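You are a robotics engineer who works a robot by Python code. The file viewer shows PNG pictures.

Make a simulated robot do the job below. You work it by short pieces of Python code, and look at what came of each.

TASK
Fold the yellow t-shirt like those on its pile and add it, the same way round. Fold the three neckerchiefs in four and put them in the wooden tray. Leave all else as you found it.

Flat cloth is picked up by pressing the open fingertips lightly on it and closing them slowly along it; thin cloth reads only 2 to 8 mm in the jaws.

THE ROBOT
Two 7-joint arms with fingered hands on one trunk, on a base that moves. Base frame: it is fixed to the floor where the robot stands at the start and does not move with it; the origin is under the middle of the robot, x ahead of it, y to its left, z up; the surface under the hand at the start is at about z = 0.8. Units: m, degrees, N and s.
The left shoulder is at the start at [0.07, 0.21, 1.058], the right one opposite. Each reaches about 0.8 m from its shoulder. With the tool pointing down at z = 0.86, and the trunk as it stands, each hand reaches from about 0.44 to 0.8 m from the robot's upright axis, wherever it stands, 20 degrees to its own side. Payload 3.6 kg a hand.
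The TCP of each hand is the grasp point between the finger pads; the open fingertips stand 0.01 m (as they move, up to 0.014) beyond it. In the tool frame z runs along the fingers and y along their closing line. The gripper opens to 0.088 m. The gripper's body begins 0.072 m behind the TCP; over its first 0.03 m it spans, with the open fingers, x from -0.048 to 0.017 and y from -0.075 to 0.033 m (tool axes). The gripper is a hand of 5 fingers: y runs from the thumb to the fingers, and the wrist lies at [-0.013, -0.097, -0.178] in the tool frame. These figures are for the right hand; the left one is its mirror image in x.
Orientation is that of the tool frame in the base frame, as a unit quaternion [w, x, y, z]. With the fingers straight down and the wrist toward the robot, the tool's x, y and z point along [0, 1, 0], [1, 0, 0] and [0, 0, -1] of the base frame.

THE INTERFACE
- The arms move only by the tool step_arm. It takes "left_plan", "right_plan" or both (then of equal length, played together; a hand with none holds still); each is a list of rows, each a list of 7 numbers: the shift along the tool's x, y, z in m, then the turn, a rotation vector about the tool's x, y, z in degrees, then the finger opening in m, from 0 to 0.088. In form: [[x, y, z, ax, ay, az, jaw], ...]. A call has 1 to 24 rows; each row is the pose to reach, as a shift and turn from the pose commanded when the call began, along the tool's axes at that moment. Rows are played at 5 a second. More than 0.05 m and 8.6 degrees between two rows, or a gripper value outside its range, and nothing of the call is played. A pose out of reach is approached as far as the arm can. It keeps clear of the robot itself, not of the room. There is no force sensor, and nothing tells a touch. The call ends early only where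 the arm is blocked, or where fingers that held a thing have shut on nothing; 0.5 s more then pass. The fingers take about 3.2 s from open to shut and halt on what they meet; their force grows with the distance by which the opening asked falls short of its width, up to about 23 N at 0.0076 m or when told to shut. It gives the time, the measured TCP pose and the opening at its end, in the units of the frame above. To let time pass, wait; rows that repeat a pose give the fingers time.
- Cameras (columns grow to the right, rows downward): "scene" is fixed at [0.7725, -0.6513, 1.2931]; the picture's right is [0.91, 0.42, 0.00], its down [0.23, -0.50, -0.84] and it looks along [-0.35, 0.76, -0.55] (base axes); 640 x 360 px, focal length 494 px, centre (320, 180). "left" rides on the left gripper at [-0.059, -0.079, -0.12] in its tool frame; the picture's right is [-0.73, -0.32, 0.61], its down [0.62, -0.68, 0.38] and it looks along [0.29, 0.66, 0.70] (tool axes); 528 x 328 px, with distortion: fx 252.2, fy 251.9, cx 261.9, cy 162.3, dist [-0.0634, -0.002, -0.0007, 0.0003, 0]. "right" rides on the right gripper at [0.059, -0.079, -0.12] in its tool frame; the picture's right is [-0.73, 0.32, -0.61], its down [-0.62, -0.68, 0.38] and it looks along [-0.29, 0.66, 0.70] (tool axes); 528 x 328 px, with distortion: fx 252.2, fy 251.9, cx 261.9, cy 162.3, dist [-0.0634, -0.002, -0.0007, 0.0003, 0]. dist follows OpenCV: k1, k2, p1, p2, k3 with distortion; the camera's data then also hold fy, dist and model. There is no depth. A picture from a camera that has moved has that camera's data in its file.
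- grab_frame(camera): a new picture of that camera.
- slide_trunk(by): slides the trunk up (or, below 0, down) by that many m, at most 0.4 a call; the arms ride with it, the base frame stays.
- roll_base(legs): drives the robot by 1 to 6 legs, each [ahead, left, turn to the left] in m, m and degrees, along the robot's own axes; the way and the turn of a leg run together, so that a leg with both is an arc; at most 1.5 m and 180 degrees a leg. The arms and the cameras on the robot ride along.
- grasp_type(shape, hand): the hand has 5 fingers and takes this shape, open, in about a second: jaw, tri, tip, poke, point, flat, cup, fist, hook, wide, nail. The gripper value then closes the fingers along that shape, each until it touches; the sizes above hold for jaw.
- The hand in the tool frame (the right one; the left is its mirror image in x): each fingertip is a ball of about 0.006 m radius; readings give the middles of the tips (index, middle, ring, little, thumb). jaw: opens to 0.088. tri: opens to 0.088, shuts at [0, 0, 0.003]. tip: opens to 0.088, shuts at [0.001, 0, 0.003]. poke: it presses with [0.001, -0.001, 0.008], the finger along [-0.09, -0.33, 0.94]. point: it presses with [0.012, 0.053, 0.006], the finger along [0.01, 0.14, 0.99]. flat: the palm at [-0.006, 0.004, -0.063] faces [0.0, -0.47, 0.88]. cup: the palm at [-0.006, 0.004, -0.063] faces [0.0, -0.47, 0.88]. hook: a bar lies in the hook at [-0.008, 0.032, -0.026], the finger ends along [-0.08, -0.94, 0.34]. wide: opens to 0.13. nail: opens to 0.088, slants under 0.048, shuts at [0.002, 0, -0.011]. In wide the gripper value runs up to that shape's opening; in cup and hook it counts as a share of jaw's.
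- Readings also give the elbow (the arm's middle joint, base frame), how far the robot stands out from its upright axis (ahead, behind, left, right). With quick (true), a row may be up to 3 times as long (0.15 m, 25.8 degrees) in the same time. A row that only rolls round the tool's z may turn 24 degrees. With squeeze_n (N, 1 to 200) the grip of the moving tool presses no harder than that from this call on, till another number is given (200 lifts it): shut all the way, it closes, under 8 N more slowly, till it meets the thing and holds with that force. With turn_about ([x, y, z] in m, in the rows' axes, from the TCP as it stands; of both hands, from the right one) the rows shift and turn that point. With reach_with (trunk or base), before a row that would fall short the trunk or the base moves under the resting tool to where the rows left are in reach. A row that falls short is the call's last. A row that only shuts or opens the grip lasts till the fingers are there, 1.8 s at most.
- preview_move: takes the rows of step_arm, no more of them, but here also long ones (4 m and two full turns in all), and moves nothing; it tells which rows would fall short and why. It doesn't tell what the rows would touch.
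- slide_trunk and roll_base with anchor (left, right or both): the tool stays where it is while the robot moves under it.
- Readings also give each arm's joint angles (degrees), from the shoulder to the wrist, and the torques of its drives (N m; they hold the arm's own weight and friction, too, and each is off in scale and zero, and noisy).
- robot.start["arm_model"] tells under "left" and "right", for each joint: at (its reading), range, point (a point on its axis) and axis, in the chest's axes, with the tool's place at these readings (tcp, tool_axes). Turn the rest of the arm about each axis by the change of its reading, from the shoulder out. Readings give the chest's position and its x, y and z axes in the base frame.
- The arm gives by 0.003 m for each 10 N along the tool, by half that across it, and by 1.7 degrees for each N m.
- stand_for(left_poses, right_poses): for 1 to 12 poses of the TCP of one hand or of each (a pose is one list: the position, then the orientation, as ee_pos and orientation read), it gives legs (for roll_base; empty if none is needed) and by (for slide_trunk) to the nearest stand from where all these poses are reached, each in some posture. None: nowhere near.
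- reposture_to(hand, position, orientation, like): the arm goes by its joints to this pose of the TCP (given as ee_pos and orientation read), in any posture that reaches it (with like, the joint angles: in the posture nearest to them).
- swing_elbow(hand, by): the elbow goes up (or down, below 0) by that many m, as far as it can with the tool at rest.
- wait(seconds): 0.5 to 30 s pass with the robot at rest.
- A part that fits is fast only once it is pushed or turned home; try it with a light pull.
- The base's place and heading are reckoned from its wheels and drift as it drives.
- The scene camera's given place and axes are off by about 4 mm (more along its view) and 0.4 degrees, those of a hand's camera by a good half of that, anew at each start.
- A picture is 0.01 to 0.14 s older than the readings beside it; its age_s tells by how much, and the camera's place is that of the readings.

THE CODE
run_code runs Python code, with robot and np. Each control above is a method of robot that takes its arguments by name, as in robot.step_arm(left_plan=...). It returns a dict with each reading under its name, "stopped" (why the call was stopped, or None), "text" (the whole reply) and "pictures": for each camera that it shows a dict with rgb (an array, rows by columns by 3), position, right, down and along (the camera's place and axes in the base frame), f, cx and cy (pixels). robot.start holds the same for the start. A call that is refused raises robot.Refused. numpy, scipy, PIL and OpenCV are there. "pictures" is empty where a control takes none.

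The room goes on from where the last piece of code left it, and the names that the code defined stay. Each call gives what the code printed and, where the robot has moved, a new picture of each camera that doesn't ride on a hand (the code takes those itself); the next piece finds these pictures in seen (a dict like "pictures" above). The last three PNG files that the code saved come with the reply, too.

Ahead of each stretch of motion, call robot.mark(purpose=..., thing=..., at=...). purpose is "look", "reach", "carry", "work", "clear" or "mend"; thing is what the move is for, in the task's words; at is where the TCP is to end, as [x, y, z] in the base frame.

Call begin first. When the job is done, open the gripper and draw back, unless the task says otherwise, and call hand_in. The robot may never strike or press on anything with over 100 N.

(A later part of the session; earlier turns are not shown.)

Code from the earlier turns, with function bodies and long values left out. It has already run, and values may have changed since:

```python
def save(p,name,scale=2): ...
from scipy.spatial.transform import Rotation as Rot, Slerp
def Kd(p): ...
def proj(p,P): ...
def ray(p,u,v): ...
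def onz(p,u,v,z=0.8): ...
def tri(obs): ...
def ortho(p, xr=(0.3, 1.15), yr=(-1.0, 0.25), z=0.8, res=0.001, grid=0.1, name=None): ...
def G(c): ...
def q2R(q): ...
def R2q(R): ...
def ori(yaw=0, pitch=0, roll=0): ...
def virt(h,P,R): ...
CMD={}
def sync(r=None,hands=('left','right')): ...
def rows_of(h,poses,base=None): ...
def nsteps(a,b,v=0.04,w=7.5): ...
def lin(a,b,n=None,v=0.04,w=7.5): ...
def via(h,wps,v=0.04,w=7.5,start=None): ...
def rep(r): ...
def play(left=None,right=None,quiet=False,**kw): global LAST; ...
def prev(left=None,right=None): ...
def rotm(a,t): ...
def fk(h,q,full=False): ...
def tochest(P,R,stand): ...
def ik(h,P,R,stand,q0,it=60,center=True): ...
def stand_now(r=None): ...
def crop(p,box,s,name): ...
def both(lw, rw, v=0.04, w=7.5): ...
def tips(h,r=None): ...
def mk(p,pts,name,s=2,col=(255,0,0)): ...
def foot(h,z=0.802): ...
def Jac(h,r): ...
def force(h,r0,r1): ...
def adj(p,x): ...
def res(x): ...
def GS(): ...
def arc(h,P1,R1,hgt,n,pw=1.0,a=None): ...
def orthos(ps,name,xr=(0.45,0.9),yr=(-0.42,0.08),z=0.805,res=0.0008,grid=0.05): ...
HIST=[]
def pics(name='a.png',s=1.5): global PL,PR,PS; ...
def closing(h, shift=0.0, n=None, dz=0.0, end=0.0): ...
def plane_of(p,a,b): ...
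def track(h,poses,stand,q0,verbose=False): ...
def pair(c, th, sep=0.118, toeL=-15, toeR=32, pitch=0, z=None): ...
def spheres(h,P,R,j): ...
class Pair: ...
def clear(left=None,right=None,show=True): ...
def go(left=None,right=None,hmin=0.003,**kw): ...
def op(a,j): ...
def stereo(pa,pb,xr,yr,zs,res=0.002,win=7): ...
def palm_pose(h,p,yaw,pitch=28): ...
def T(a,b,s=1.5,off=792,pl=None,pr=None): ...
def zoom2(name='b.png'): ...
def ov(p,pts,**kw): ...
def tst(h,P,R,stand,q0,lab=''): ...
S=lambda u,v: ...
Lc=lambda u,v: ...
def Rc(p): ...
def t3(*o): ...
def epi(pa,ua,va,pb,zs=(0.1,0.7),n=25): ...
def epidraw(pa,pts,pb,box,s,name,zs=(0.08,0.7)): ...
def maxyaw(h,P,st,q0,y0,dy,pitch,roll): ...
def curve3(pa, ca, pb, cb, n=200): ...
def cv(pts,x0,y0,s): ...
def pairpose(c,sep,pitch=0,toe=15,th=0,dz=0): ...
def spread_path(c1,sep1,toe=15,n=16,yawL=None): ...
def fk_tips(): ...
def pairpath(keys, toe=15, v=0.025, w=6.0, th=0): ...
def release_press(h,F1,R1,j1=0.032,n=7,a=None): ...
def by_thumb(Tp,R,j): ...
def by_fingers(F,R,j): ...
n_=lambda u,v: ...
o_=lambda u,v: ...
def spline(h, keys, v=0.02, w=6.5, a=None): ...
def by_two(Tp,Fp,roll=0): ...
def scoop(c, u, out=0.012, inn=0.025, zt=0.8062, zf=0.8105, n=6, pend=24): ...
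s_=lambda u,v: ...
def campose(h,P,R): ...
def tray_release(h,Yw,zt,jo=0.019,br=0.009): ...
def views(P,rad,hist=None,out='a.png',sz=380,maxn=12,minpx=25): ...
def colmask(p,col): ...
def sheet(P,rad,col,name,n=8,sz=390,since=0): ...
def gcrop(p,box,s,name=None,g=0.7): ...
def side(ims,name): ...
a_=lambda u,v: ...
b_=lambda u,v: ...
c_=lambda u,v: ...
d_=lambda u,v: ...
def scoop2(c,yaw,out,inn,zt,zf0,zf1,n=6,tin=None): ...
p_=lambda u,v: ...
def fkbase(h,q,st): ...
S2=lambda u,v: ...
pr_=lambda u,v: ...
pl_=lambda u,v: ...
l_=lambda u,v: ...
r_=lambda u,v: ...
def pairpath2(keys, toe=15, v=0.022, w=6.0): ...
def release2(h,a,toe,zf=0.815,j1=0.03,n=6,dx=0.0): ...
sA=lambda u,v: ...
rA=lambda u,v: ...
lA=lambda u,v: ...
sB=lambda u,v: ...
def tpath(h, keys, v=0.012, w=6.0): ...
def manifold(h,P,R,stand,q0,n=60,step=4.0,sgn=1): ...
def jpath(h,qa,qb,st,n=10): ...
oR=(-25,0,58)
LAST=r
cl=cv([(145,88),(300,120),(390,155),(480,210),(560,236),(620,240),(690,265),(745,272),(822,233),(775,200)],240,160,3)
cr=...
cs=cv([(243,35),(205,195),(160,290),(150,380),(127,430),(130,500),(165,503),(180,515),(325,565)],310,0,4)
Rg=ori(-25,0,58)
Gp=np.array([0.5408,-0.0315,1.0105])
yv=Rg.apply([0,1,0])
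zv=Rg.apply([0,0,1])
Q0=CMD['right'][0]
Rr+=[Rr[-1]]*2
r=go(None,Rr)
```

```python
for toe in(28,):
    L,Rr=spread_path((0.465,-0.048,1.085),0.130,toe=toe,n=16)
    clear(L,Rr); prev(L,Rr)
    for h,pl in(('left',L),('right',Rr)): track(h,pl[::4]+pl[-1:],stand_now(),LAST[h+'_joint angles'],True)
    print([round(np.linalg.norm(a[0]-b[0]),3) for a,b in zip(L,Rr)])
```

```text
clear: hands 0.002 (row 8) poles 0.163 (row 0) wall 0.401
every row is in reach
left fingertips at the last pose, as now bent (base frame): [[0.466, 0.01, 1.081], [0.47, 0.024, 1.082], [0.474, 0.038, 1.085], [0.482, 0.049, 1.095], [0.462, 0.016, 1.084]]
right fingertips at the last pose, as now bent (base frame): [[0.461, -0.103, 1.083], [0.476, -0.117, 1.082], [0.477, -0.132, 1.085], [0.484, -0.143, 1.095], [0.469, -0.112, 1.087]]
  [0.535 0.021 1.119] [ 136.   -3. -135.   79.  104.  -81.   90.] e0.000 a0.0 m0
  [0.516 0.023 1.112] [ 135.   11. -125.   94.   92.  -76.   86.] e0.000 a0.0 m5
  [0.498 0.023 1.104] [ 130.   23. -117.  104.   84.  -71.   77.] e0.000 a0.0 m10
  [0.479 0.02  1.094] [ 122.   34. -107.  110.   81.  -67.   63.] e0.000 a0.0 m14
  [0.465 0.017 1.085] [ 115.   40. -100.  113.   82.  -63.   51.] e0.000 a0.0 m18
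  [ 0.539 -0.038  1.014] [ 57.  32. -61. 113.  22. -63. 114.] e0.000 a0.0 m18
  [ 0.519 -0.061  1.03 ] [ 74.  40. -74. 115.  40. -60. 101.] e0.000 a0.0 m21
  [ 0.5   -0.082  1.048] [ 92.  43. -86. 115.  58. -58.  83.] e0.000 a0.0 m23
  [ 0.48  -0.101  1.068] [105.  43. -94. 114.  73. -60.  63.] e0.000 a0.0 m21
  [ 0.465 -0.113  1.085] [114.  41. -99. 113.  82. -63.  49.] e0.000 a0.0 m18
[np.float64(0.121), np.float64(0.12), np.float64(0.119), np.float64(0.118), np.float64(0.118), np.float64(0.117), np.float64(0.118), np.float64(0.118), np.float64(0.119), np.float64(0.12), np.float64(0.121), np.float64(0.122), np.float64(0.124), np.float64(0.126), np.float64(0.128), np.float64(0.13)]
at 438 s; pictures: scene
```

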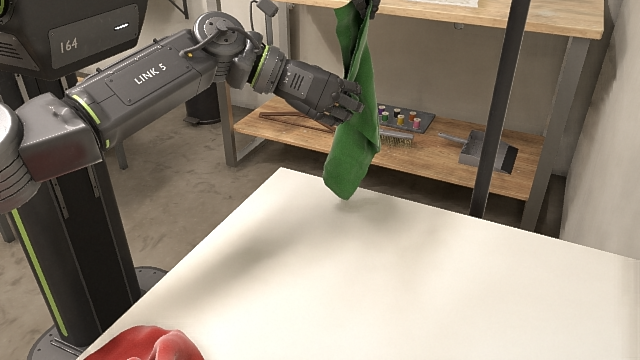

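```python
def spread2(c1,sep1,toe=15,n=16,eL=1.0,eR=1.0,dip=0.004):
    (Pa,Ra,_),(Pb,Rb,_)=CMD['left'],CMD['right']; la,rb=pairpose(c1,sep1,0,toe)
    c0=(Pa+Pb)/2; d0=Pa-Pb; s0=np.linalg.norm(d0); d0=d0/s0; d1=np.array([0,1.,0]); ax=np.cross(d0,d1); ang=np.arctan2(np.linalg.norm(ax),d0@d1); ax/=np.linalg.norm(ax)
    ra=(Ra.inv()*la[1]).as_rotvec(); rr=(Rb.inv()*rb[1]).as_rotvec(); L=[];Rr=[]
    ease=lambda t,e:(1-(1-t)**e) if e>=1 else t**(1/e)
    for t in np.arange(1,n+1)/n:
        d=Rot.from_rotvec(ax*ang*t).apply(d0); s=s0+(sep1-s0)*t-dip*np.sin(np.pi*t); c=c0+(np.array(c1)-c0)*t
        L.append((c+d*s/2,Ra*Rot.from_rotvec(ra*ease(t,eL)),0.0)); Rr.append((c-d*s/2,Rb*Rot.from_rotvec(rr*ease(t,eR)),0.0))
    return L,Rr
L,Rr=spread2((0.465,-0.048,1.085),0.130,toe=28,n=17,eL=1.7,eR=1.0)
clear(L,Rr)
robot.mark(purpose='work',thing='green neckerchief',at=[0.465,-0.048,1.085])
r=go(L,Rr,hmin=0.01)
r=robot.wait(seconds=1.0); LAST=r
pics('a.png'); save(PS,'s.png',2)
```

```text
clear: hands 0.021 (row 5) poles 0.162 (row 0) wall 0.401
clear: hands 0.021 (row 5) poles 0.162 (row 0) wall 0.401
left [0.4644 0.0174 1.0854] err [-0.6  0.4  0.4] ang 0.2 jaw 0.0 elbow [0.238, 0.322, 1.327] q [133.0, 35.2, -121.3, 113.9, 90.8, -47.4, 52.3]
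right [ 0.4641 -0.1108  1.0855] err [-0.9  2.2  0.5] ang 0.1 jaw 0.0 elbow [0.268, -0.436, 1.228] q [106.2, 41.2, -89.1, 113.5, 78.9, -69.5, 48.3]
t 441.7 stopped None base [-0.04, -0.0422, -0.4] chest [-0.0353, -0.0425, 1.1573]
at 443 s; pictures: scene, a.png, s.png
```

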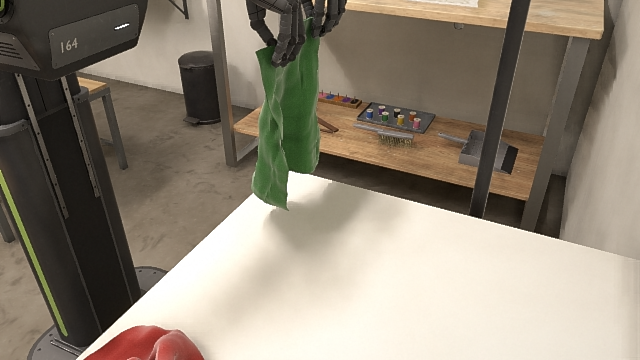

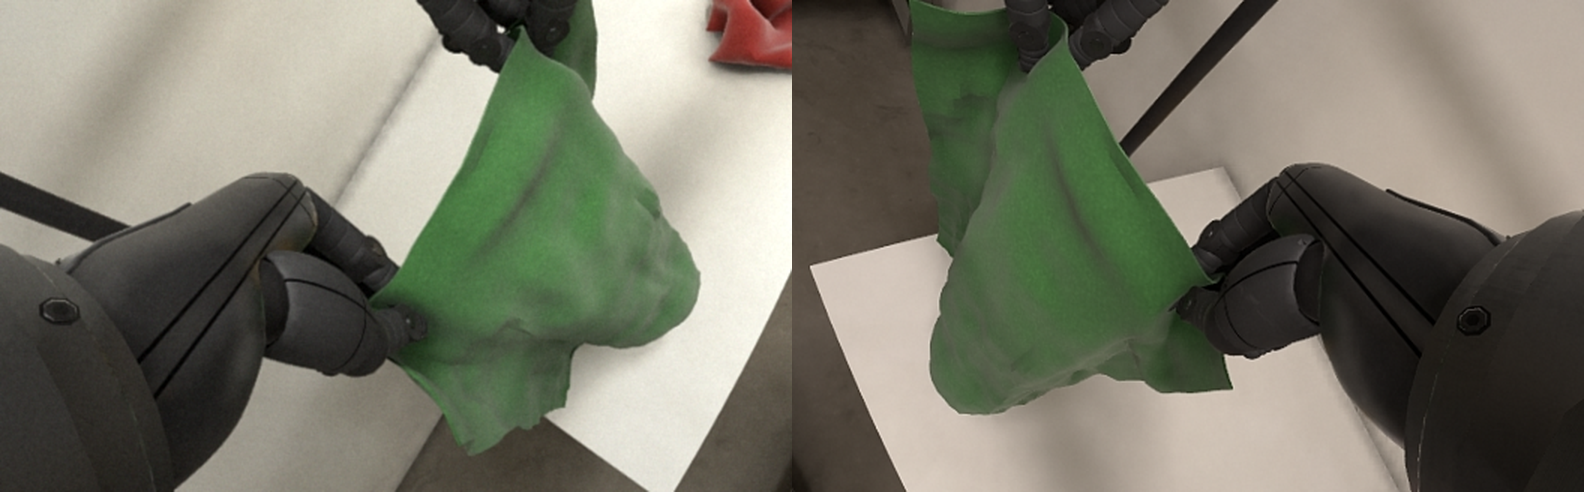

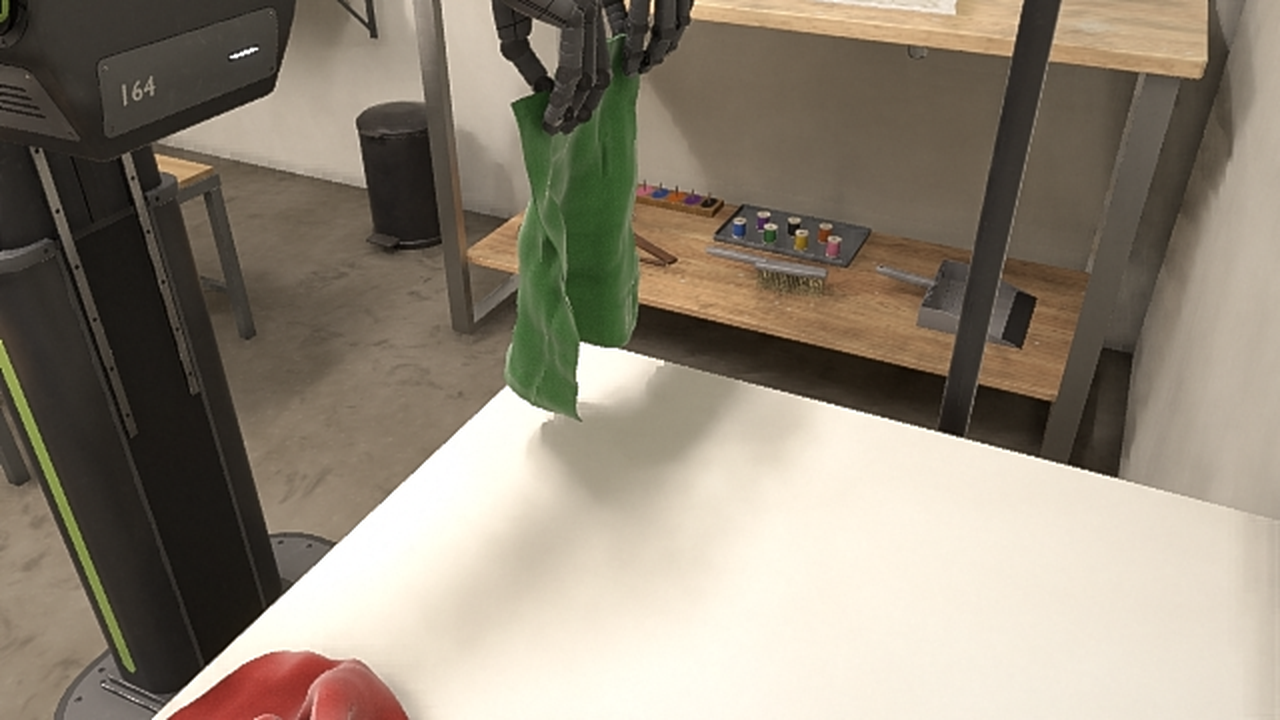

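```python
idx=[i for i,(a,b,s) in enumerate(HIST) if abs(a['position'][2]-b['position'][2])<0.02 and a['position'][2]>1.15 and abs(a['position'][1]-b['position'][1])<0.2]
print(idx,len(HIST))
side([gcrop(HIST[i][2],(220,0,380,230),2.5) for i in idx[-4:]],'b.png')
for i in idx[-4:]: print(i,HIST[i][0]['position'].round(3),HIST[i][1]['position'].round(3))
print('hem R',t3(S2(580,421),pr_(1140,342)), 'N',t3(S2(511,103),pr_(1231,389)))
side([gcrop(PL,(230,0,480,320),2.6),gcrop(PR,(60,0,320,290),2.9)],'c.png')
```

```text
[28, 64, 65, 95, 96, 97, 118] 119
95 [ 0.48  -0.186  1.202] [ 0.48  -0.272  1.202]
96 [ 0.355 -0.002  1.201] [ 0.354 -0.088  1.202]
97 [ 0.355 -0.002  1.201] [ 0.354 -0.088  1.202]
118 [0.368 0.002 1.206] [ 0.367 -0.096  1.207]
hem R (array([ 0.5333, -0.1543,  0.9059]), 0.0304) N (array([ 0.4575, -0.145 ,  1.1003]), 0.0023)
at 443 s; pictures: b.png, c.png
```

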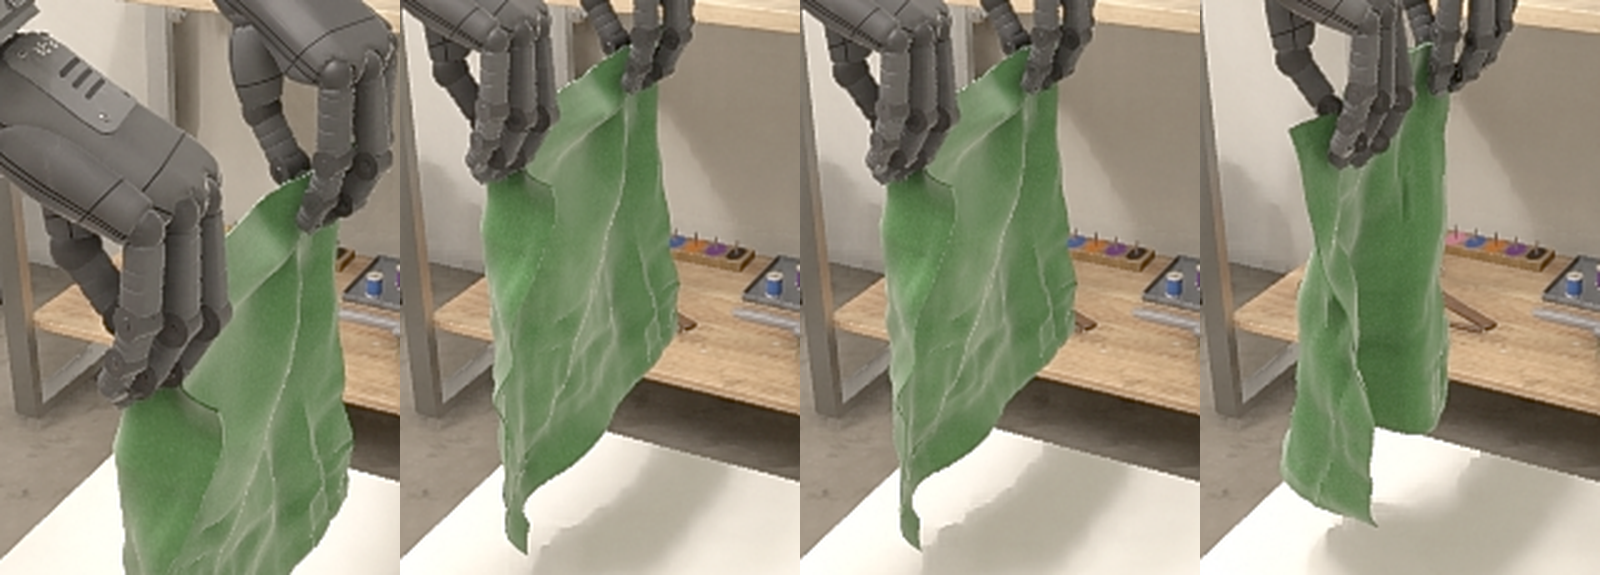

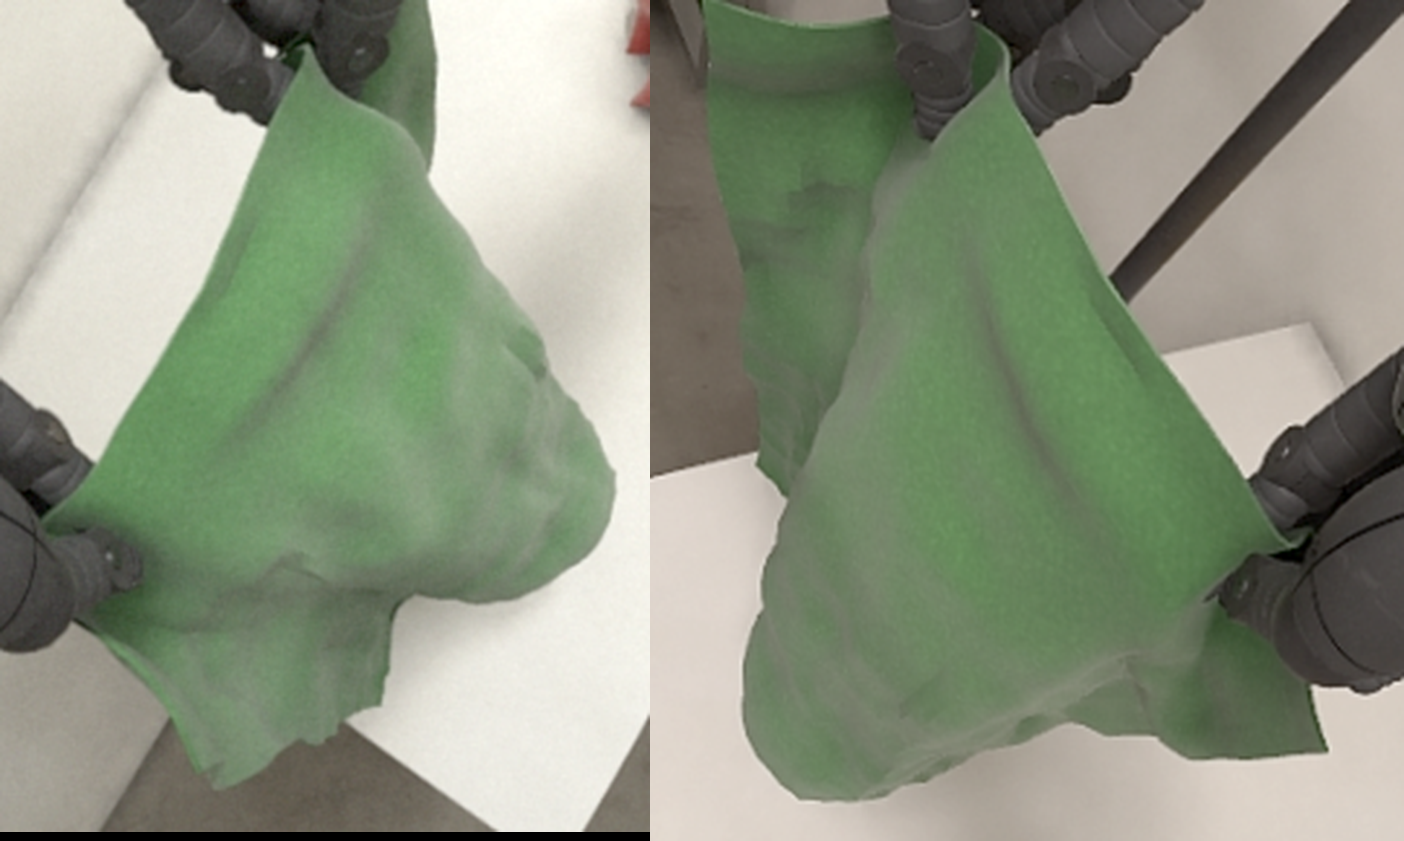

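```python
for z in(0.85,0.86,0.87):
    print(z,'scene',[onz(PS,u/2,v/2,z).round(3)[:2].tolist() for u,v in[(580,421),(540,407),(510,385),(582,343),(620,348),(636,330)]])
    print('   L',[onz(PL,*c,z).round(3)[:2].tolist() for c in cv([(380,705),(392,615),(410,596),(490,602),(580,560),(615,480)],230,0,2.6)])
    print('   R',[onz(PR,*c,z).round(3)[:2].tolist() for c in cv([(u-650,v) for u,v in[(757,465),(745,700),(800,795),(880,795),(960,760)]],60,0,2.9)])
```

```text
0.85 scene [[0.483, -0.12], [0.446, -0.117], [0.41, -0.1], [0.432, -0.019], [0.465, -0.012], [0.464, 0.021]]
   L [[0.457, 0.034], [0.472, -0.007], [0.469, -0.02], [0.436, -0.034], [0.411, -0.069], [0.412, -0.109]]
   R [[0.462, 0.032], [0.417, -0.063], [0.419, -0.108], [0.445, -0.125], [0.481, -0.131]]
0.86 scene [[0.49, -0.132], [0.454, -0.129], [0.418, -0.113], [0.439, -0.033], [0.472, -0.026], [0.471, 0.006]]
   L [[0.455, 0.034], [0.469, -0.007], [0.466, -0.019], [0.434, -0.033], [0.41, -0.067], [0.411, -0.106]]
   R [[0.459, 0.028], [0.416, -0.064], [0.417, -0.108], [0.443, -0.124], [0.478, -0.13]]
0.87 scene [[0.496, -0.144], [0.461, -0.141], [0.426, -0.125], [0.447, -0.047], [0.479, -0.041], [0.478, -0.009]]
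   L [[0.452, 0.033], [0.466, -0.006], [0.463, -0.018], [0.432, -0.032], [0.409, -0.065], [0.41, -0.103]]
   R [[0.456, 0.025], [0.414, -0.065], [0.416, -0.107], [0.441, -0.124], [0.475, -0.129]]
at 443 s; pictures: none, as the robot has not moved
```

```python
yc=-0.046; sp=0.134
keys=[(0.40,yc,1.075,sp,-14),(0.340,yc,1.03,sp,-27),(0.336,yc,0.93,sp,-25),(0.375,yc,0.885,sp,-18),(0.46,yc,0.868,sp,-10),(0.56,yc,0.865,sp,-6),(0.645,yc,0.865,sp,-3)]
L,Rr=pairpath(keys,toe=28,v=0.018)
print(len(L)); clear(L,Rr); prev(L,Rr)
for h,pl in(('left',L),('right',Rr)): track(h,pl[::4]+pl[-1:],stand_now(),LAST[h+'_joint angles'],True)
```

```text
33
clear: hands 0.052 (row 0) poles 0.049 (row 32) wall 0.278
every row is in reach
left fingertips at the last pose, as now bent (base frame): [[0.645, 0.014, 0.861], [0.649, 0.028, 0.861], [0.654, 0.042, 0.865], [0.662, 0.053, 0.874], [0.644, 0.021, 0.864]]
right fingertips at the last pose, as now bent (base frame): [[0.644, -0.106, 0.862], [0.658, -0.118, 0.86], [0.656, -0.133, 0.865], [0.663, -0.144, 0.874], [0.652, -0.113, 0.868]]
  [0.453 0.018 1.085] [ 116.   40. -101.  114.   86.  -63.   51.] e0.000 a0.0 m18
  [0.398 0.021 1.075] [ 118.   42. -102.  117.   98.  -66.   51.] e0.000 a0.0 m15
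  [0.341 0.021 1.034] [ 114.   43. -103.  123.  104.  -66.   54.] e0.000 a0.0 m15
  [0.336 0.021 0.956] [ 101.   44. -104.  126.   87.  -63.   60.] e0.000 a0.0 m18
  [0.372 0.021 0.886] [  87.   43. -102.  122.   67.  -61.   60.] e0.000 a0.0 m20
  [0.451 0.021 0.869] [ 80.  40. -96. 109.  60. -58.  51.] e0.000 a0.0 m23
  [0.527 0.021 0.865] [ 77.  33. -90.  92.  63. -56.  38.] e0.000 a0.0 m25
  [0.593 0.021 0.865] [ 75.  26. -85.  73.  66. -53.  25.] e0.000 a0.0 m28
  [0.645 0.021 0.865] [ 74.  17. -79.  54.  69. -51.  11.] e0.000 a0.0 m30
  [0.645 0.021 0.865] [ 73.  17. -78.  54.  69. -52.  11.] e0.000 a0.0 m29
  [ 0.453 -0.113  1.085] [ 115.   41. -100.  114.   86.  -64.   49.] e0.000 a0.0 m17
  [ 0.398 -0.113  1.075] [ 118.   42. -102.  117.   98.  -66.   49.] e0.000 a0.0 m15
  [ 0.341 -0.113  1.034] [ 114.   44. -103.  123.  104.  -66.   53.] e0.000 a0.0 m15
  [ 0.336 -0.113  0.956] [ 101.   44. -104.  126.   88.  -63.   58.] e0.000 a0.0 m18
  [ 0.372 -0.113  0.886] [  86.   44. -101.  122.   68.  -61.   58.] e0.000 a0.0 m20
  [ 0.451 -0.113  0.869] [ 79.  40. -95. 109.  61. -58.  49.] e0.000 a0.0 m23
  [ 0.527 -0.113  0.865] [ 76.  33. -90.  91.  63. -55.  37.] e0.000 a0.0 m26
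  [ 0.593 -0.113  0.865] [ 74.  26. -85.  73.  67. -53.  23.] e0.000 a0.0 m28
  [ 0.645 -0.113  0.865] [ 73.  16. -79.  53.  70. -51.   9.] e0.000 a0.0 m30
  [ 0.645 -0.113  0.865] [ 73.  16. -78.  53.  69. -52.   9.] e0.000 a0.0 m29
at 444 s; pictures: scene
```

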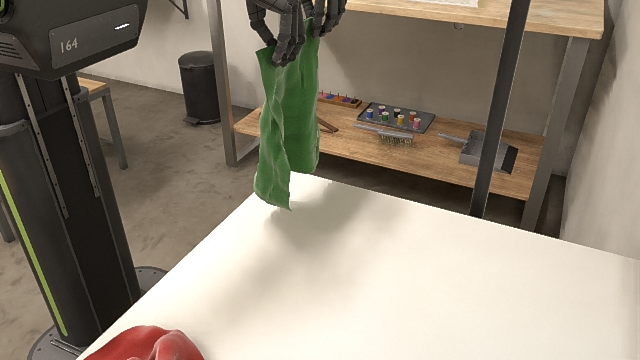

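```python
keys=[(0.39,yc,1.08,sp,-15),(0.335,yc,1.055,sp,-28),(0.330,yc,0.99,sp,-28),(0.342,yc,0.925,sp,-24),(0.385,yc,0.885,sp,-17)]
L,Rr=pairpath(keys,toe=28,v=0.016)
robot.mark(purpose='work',thing='green neckerchief',at=[0.645,yc,0.865])
r=go(L,Rr)
pics('a.png')
```

```text
clear: hands 0.052 (row 0) poles 0.223 (row 0) wall 0.470
left [0.384  0.0205 0.8852] err [-1.  -0.5  0.2] ang 0.3 jaw 0.0 elbow [0.29, 0.324, 1.222] q [107.8, 35.5, -126.3, 121.0, 70.3, -43.0, 67.9]
right [ 0.384  -0.1107  0.886 ] err [-1.   2.3  1. ] ang 0.5 jaw 0.0 elbow [0.281, -0.43, 1.183] q [98.3, 39.5, -114.8, 120.5, 69.4, -51.8, 62.3]
t 449.0 stopped None base [-0.04, -0.0422, -0.4] chest [-0.035, -0.0427, 1.1581]
at 449 s; pictures: scene, a.png
```

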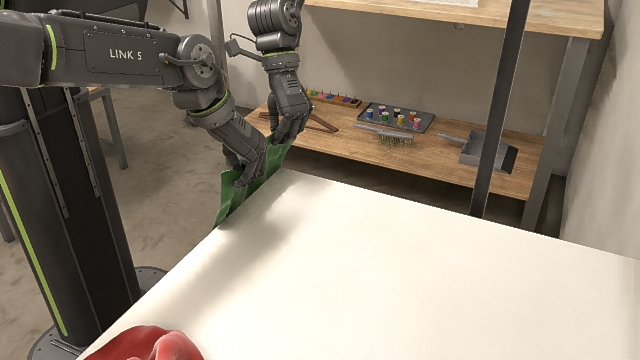

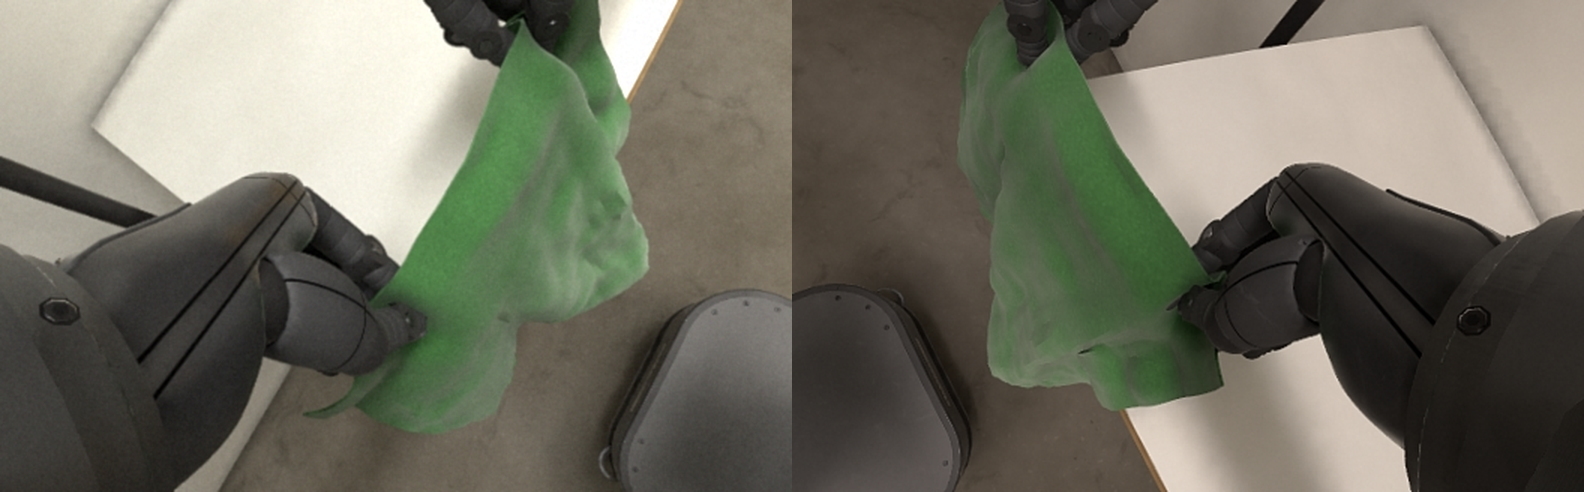

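```python
keys=[(0.46,yc,0.868,sp,-10),(0.56,yc,0.865,sp,-6),(0.635,yc,0.865,sp,-3)]
L,Rr=pairpath(keys,toe=28,v=0.016)
r=go(L,Rr)
pics('a.png')
orthos([PL,PR],'b.png',xr=(0.36,0.68),yr=(-0.2,0.12),z=0.803,res=0.00042,grid=0.02)
gcrop(PS,(220,120,440,280),5,'c.png');
```

```text
clear: hands 0.055 (row 4) poles 0.057 (row 16) wall 0.288
left [0.6351 0.0205 0.8644] err [ 0.1 -0.5 -0.6] ang 0.4 jaw 0.0 elbow [0.334, 0.234, 1.146] q [90.0, 18.0, -114.0, 60.2, 92.7, -35.5, 19.2]
right [ 0.6357 -0.11    0.8665] err [0.7 3.  1.5] ang 0.2 jaw 0.0 elbow [0.329, -0.324, 1.133] q [87.0, 18.0, -107.4, 59.0, 88.2, -39.1, 17.4]
t 454.1 stopped None base [-0.04, -0.0422, -0.4] chest [-0.0337, -0.0426, 1.1578]
at 454 s; pictures: scene, a.png, b.png, c.png
```

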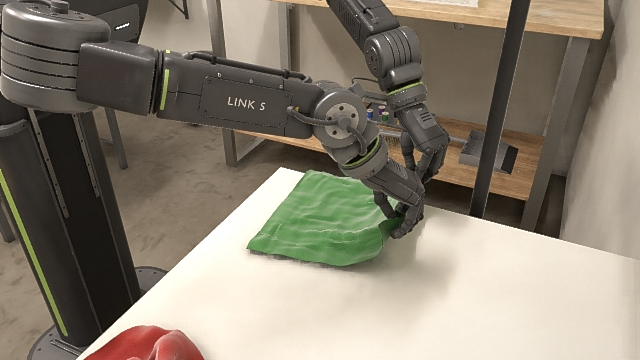

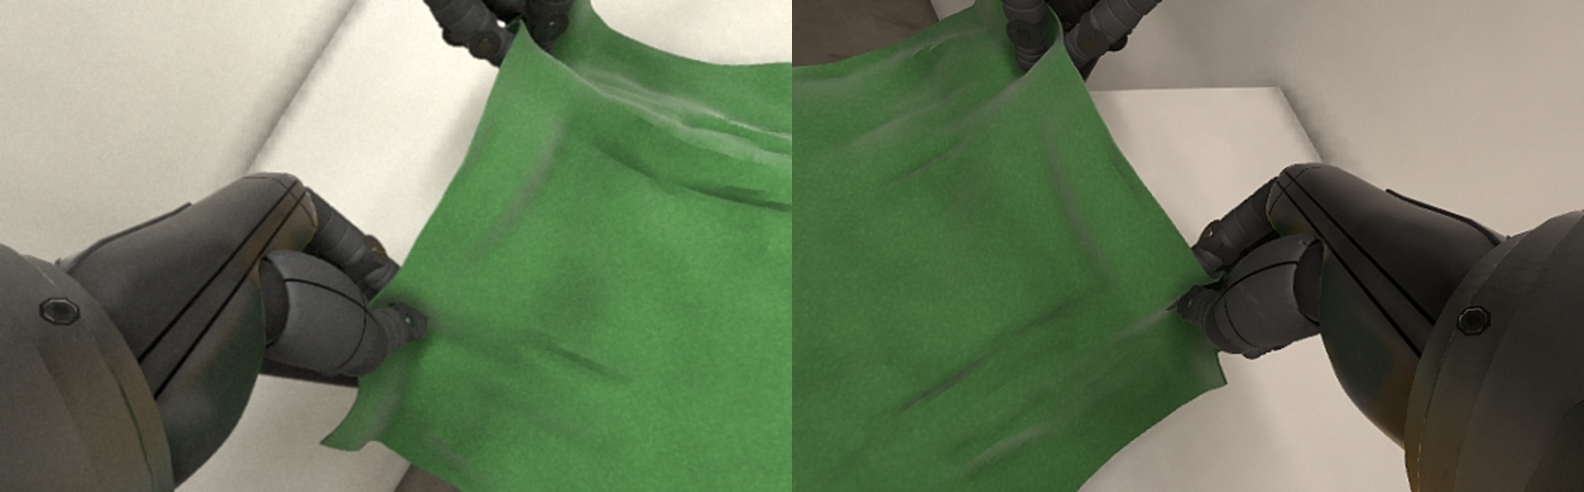

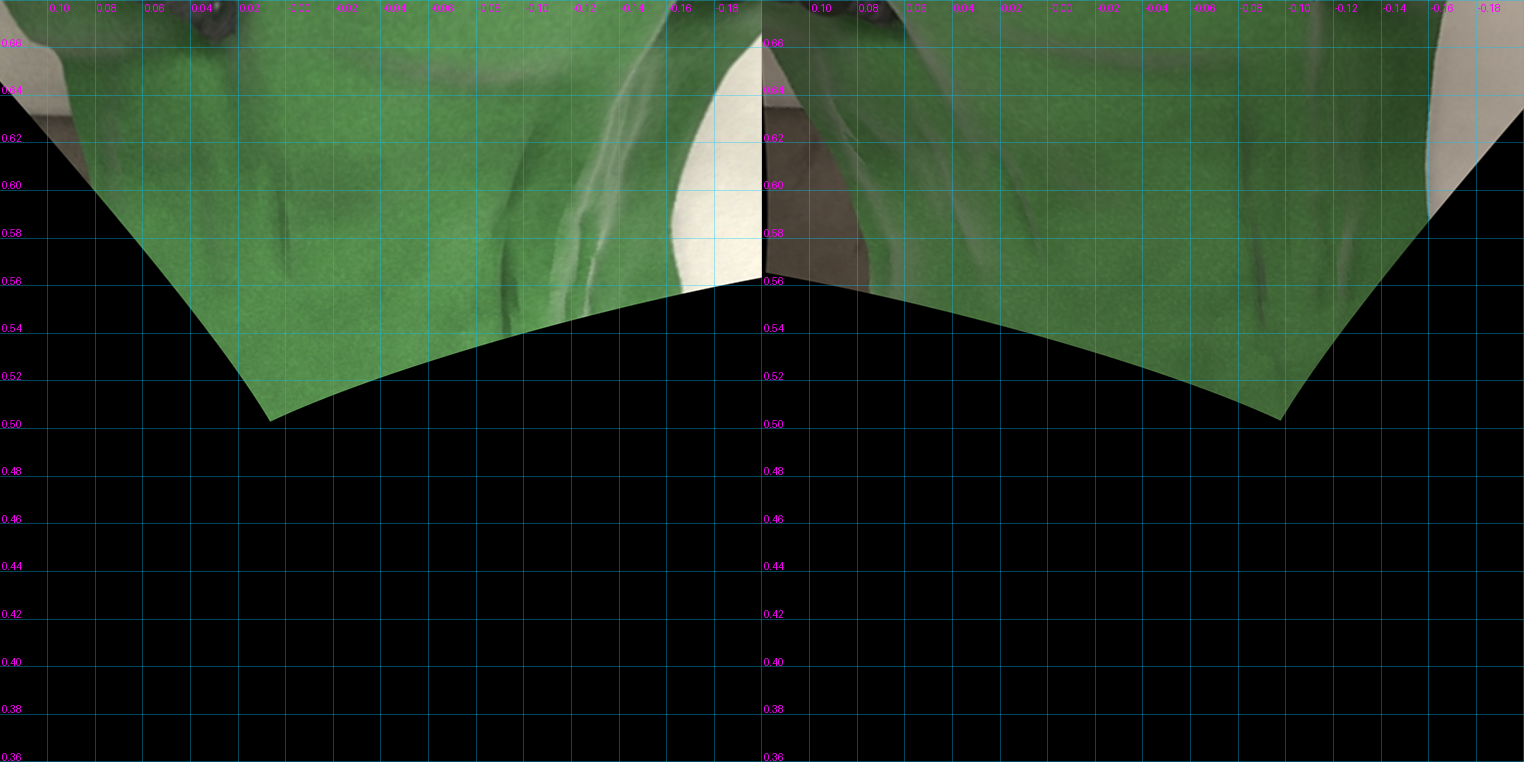

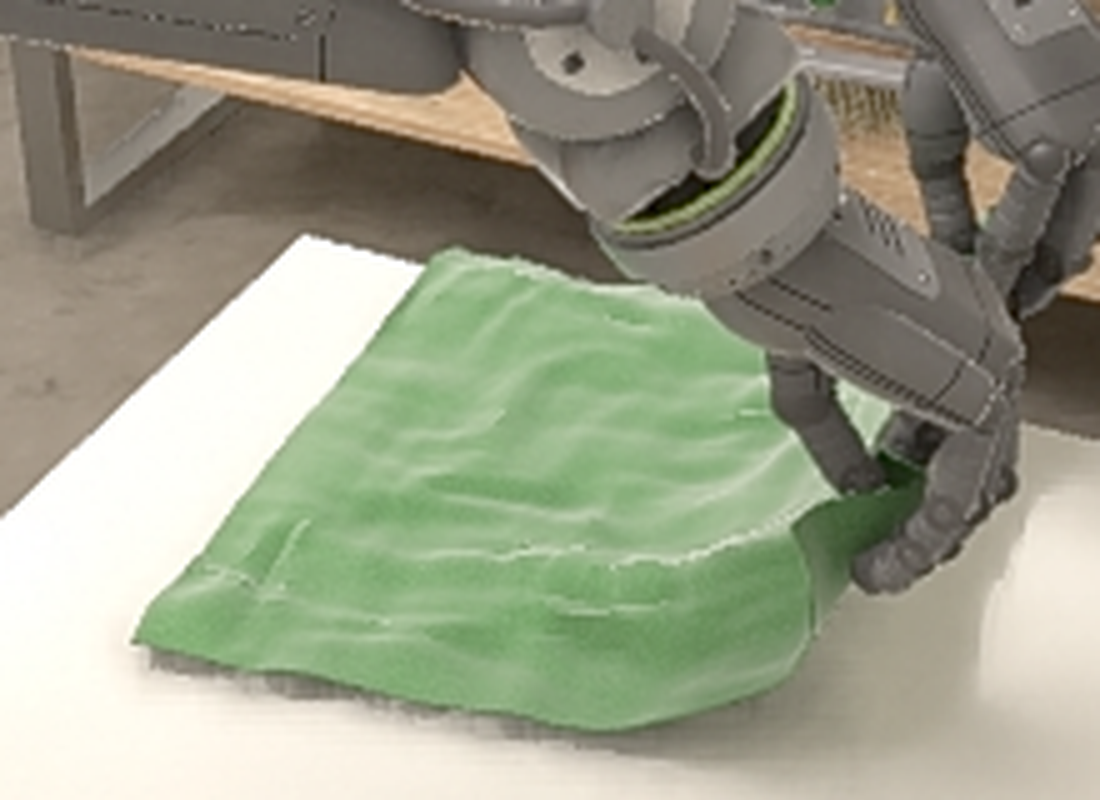

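```python
print([onz(PS,*c,0.803).round(3) for c in cv([(133,642),(250,485),(345,375),(425,268),(380,698),(600,728)],220,120,5)])
keys=[(0.598,yc,0.893,sp,2),(0.550,yc,0.902,sp,8),(0.505,yc,0.888,sp,15)]
L,Rr=pairpath(keys,toe=28,v=0.016)
robot.mark(purpose='work',thing='green neckerchief',at=[0.45,yc,0.822])
r=go(L,Rr)
pics('a.png')
orthos([PL,PR],'b.png',xr=(0.36,0.62),yr=(-0.2,0.12),z=0.803,res=0.00042,grid=0.02)
gcrop(PS,(220,120,440,280),5,'c.png');
```

```text
[array([ 0.437, -0.177,  0.803]), array([ 0.429, -0.092,  0.803]), array([ 0.428, -0.022,  0.803]), array([0.421, 0.054, 0.803]), array([ 0.516, -0.167,  0.803]), array([ 0.58 , -0.151,  0.803])]
clear: hands 0.055 (row 0) poles 0.064 (row 0) wall 0.297
left [0.5044 0.0207 0.8877] err [-0.6 -0.3 -0.3] ang 0.2 jaw 0.0 elbow [0.295, 0.329, 1.165] q [94.9, 36.9, -118.0, 113.8, 25.1, -49.5, 81.1]
right [ 0.5046 -0.1107  0.8891] err [-0.4  2.3  1.1] ang 0.3 jaw 0.0 elbow [0.285, -0.425, 1.144] q [89.6, 38.5, -111.3, 113.4, 25.9, -50.6, 74.4]
t 456.7 stopped None base [-0.04, -0.0422, -0.4] chest [-0.0349, -0.0426, 1.1561]
at 457 s; pictures: scene, a.png, b.png, c.png
```

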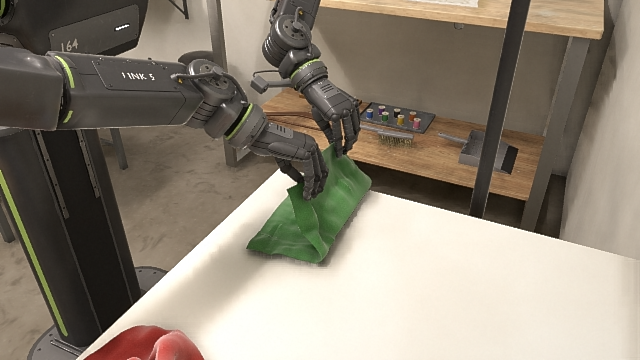

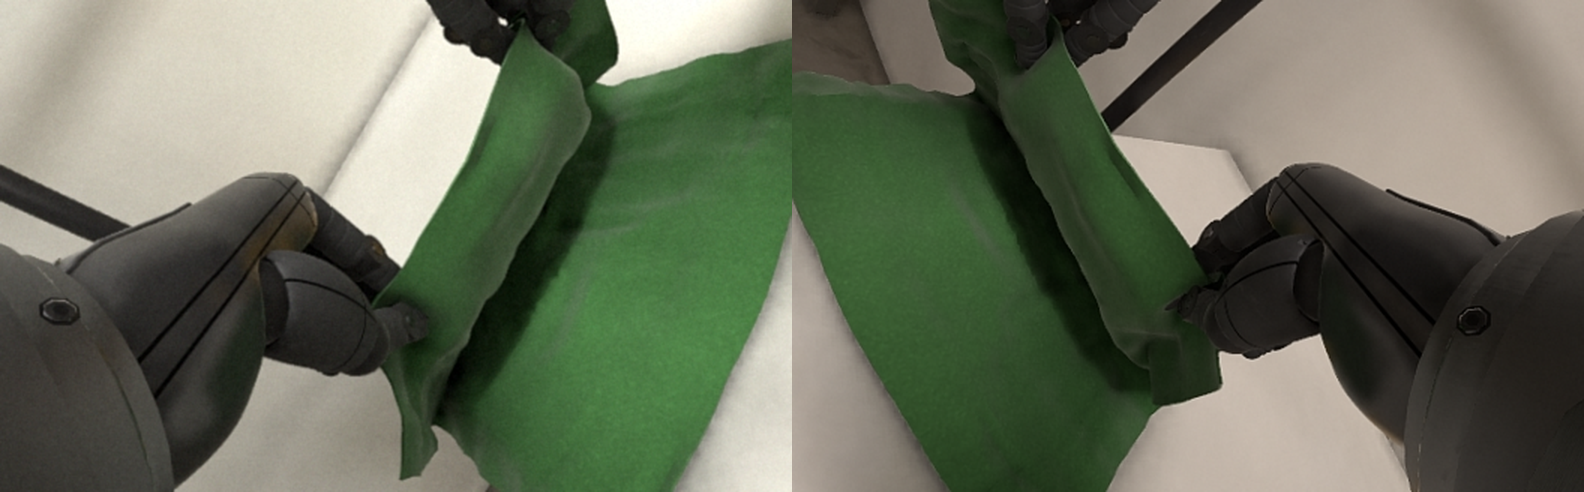

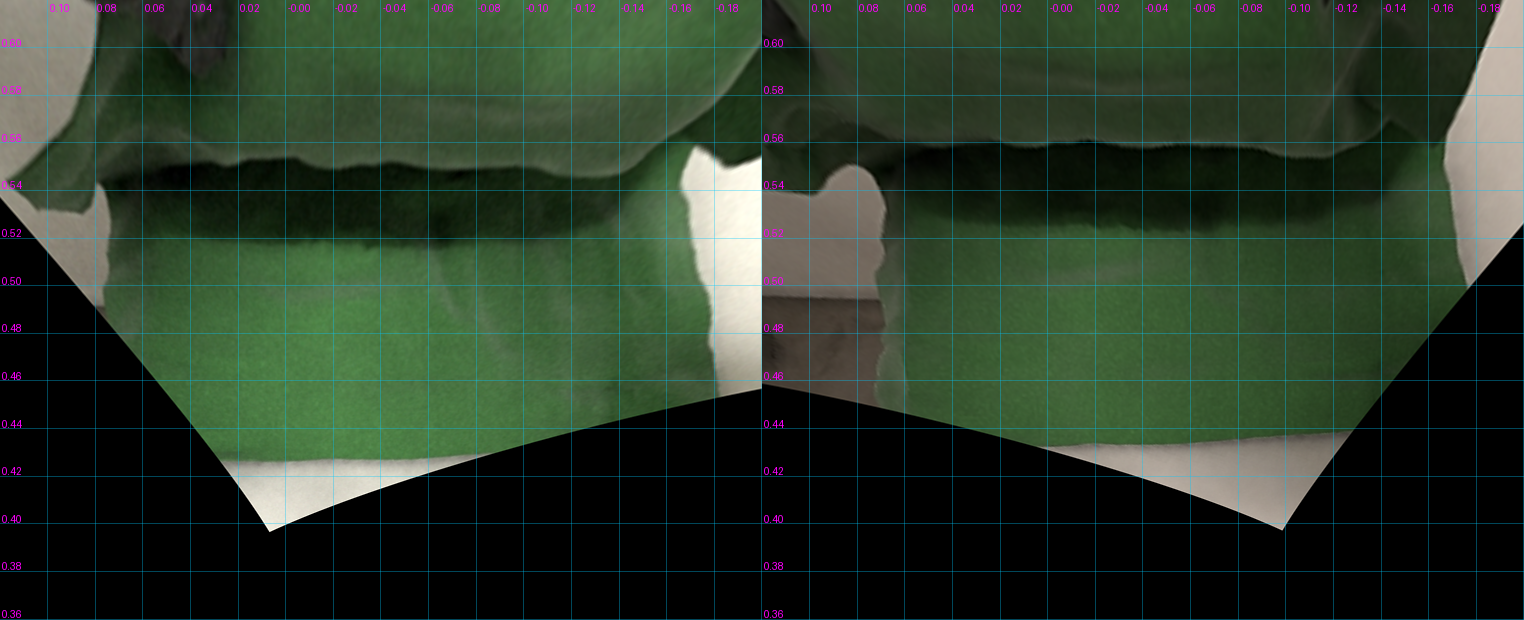

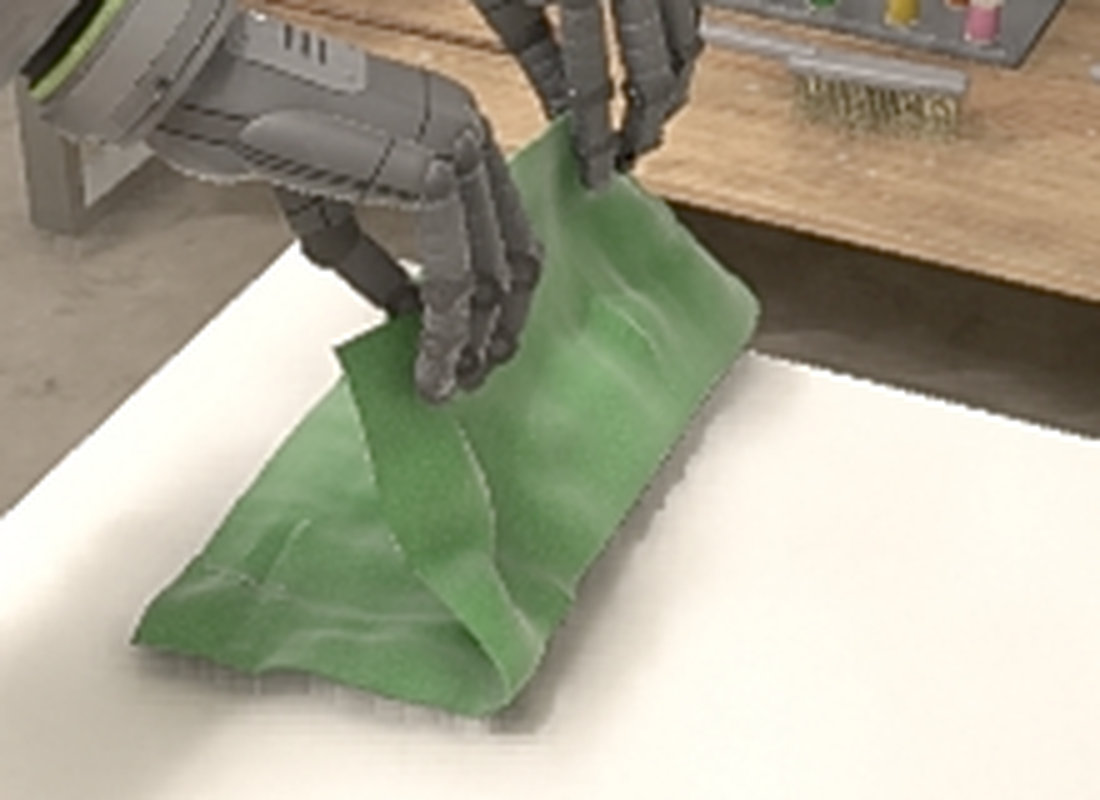

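```python
keys=[(0.474,-0.051,0.857,0.135,25),(0.4545,-0.054,0.824,0.136,33)]
L,Rr=pairpath(keys,toe=28,v=0.012,w=4,th=1.5)
r=go(L,Rr)
pics('a.png')
orthos([PL,PR],'b.png',xr=(0.36,0.62),yr=(-0.2,0.12),z=0.803,res=0.00042,grid=0.02)
gcrop(PS,(220,120,400,280),6,'c.png');
```

```text
clear: hands 0.055 (row 0) poles 0.197 (row 0) wall 0.438
left [0.4514 0.0133 0.8244] err [-1.3 -0.7  0.4] ang 0.4 jaw 0.0 elbow [0.285, 0.324, 1.072] q [74.3, 35.6, -120.1, 119.3, -16.9, -71.0, 94.7]
right [ 0.4556 -0.1193  0.825 ] err [-0.7  2.7  1. ] ang 0.4 jaw 0.0 elbow [0.254, -0.441, 1.0599] q [69.3, 42.1, -113.5, 119.3, -20.0, -61.8, 88.3]
t 459.8 stopped None base [-0.04, -0.0422, -0.4] chest [-0.0354, -0.0427, 1.1573]
at 460 s; pictures: scene, a.png, b.png, c.png
```

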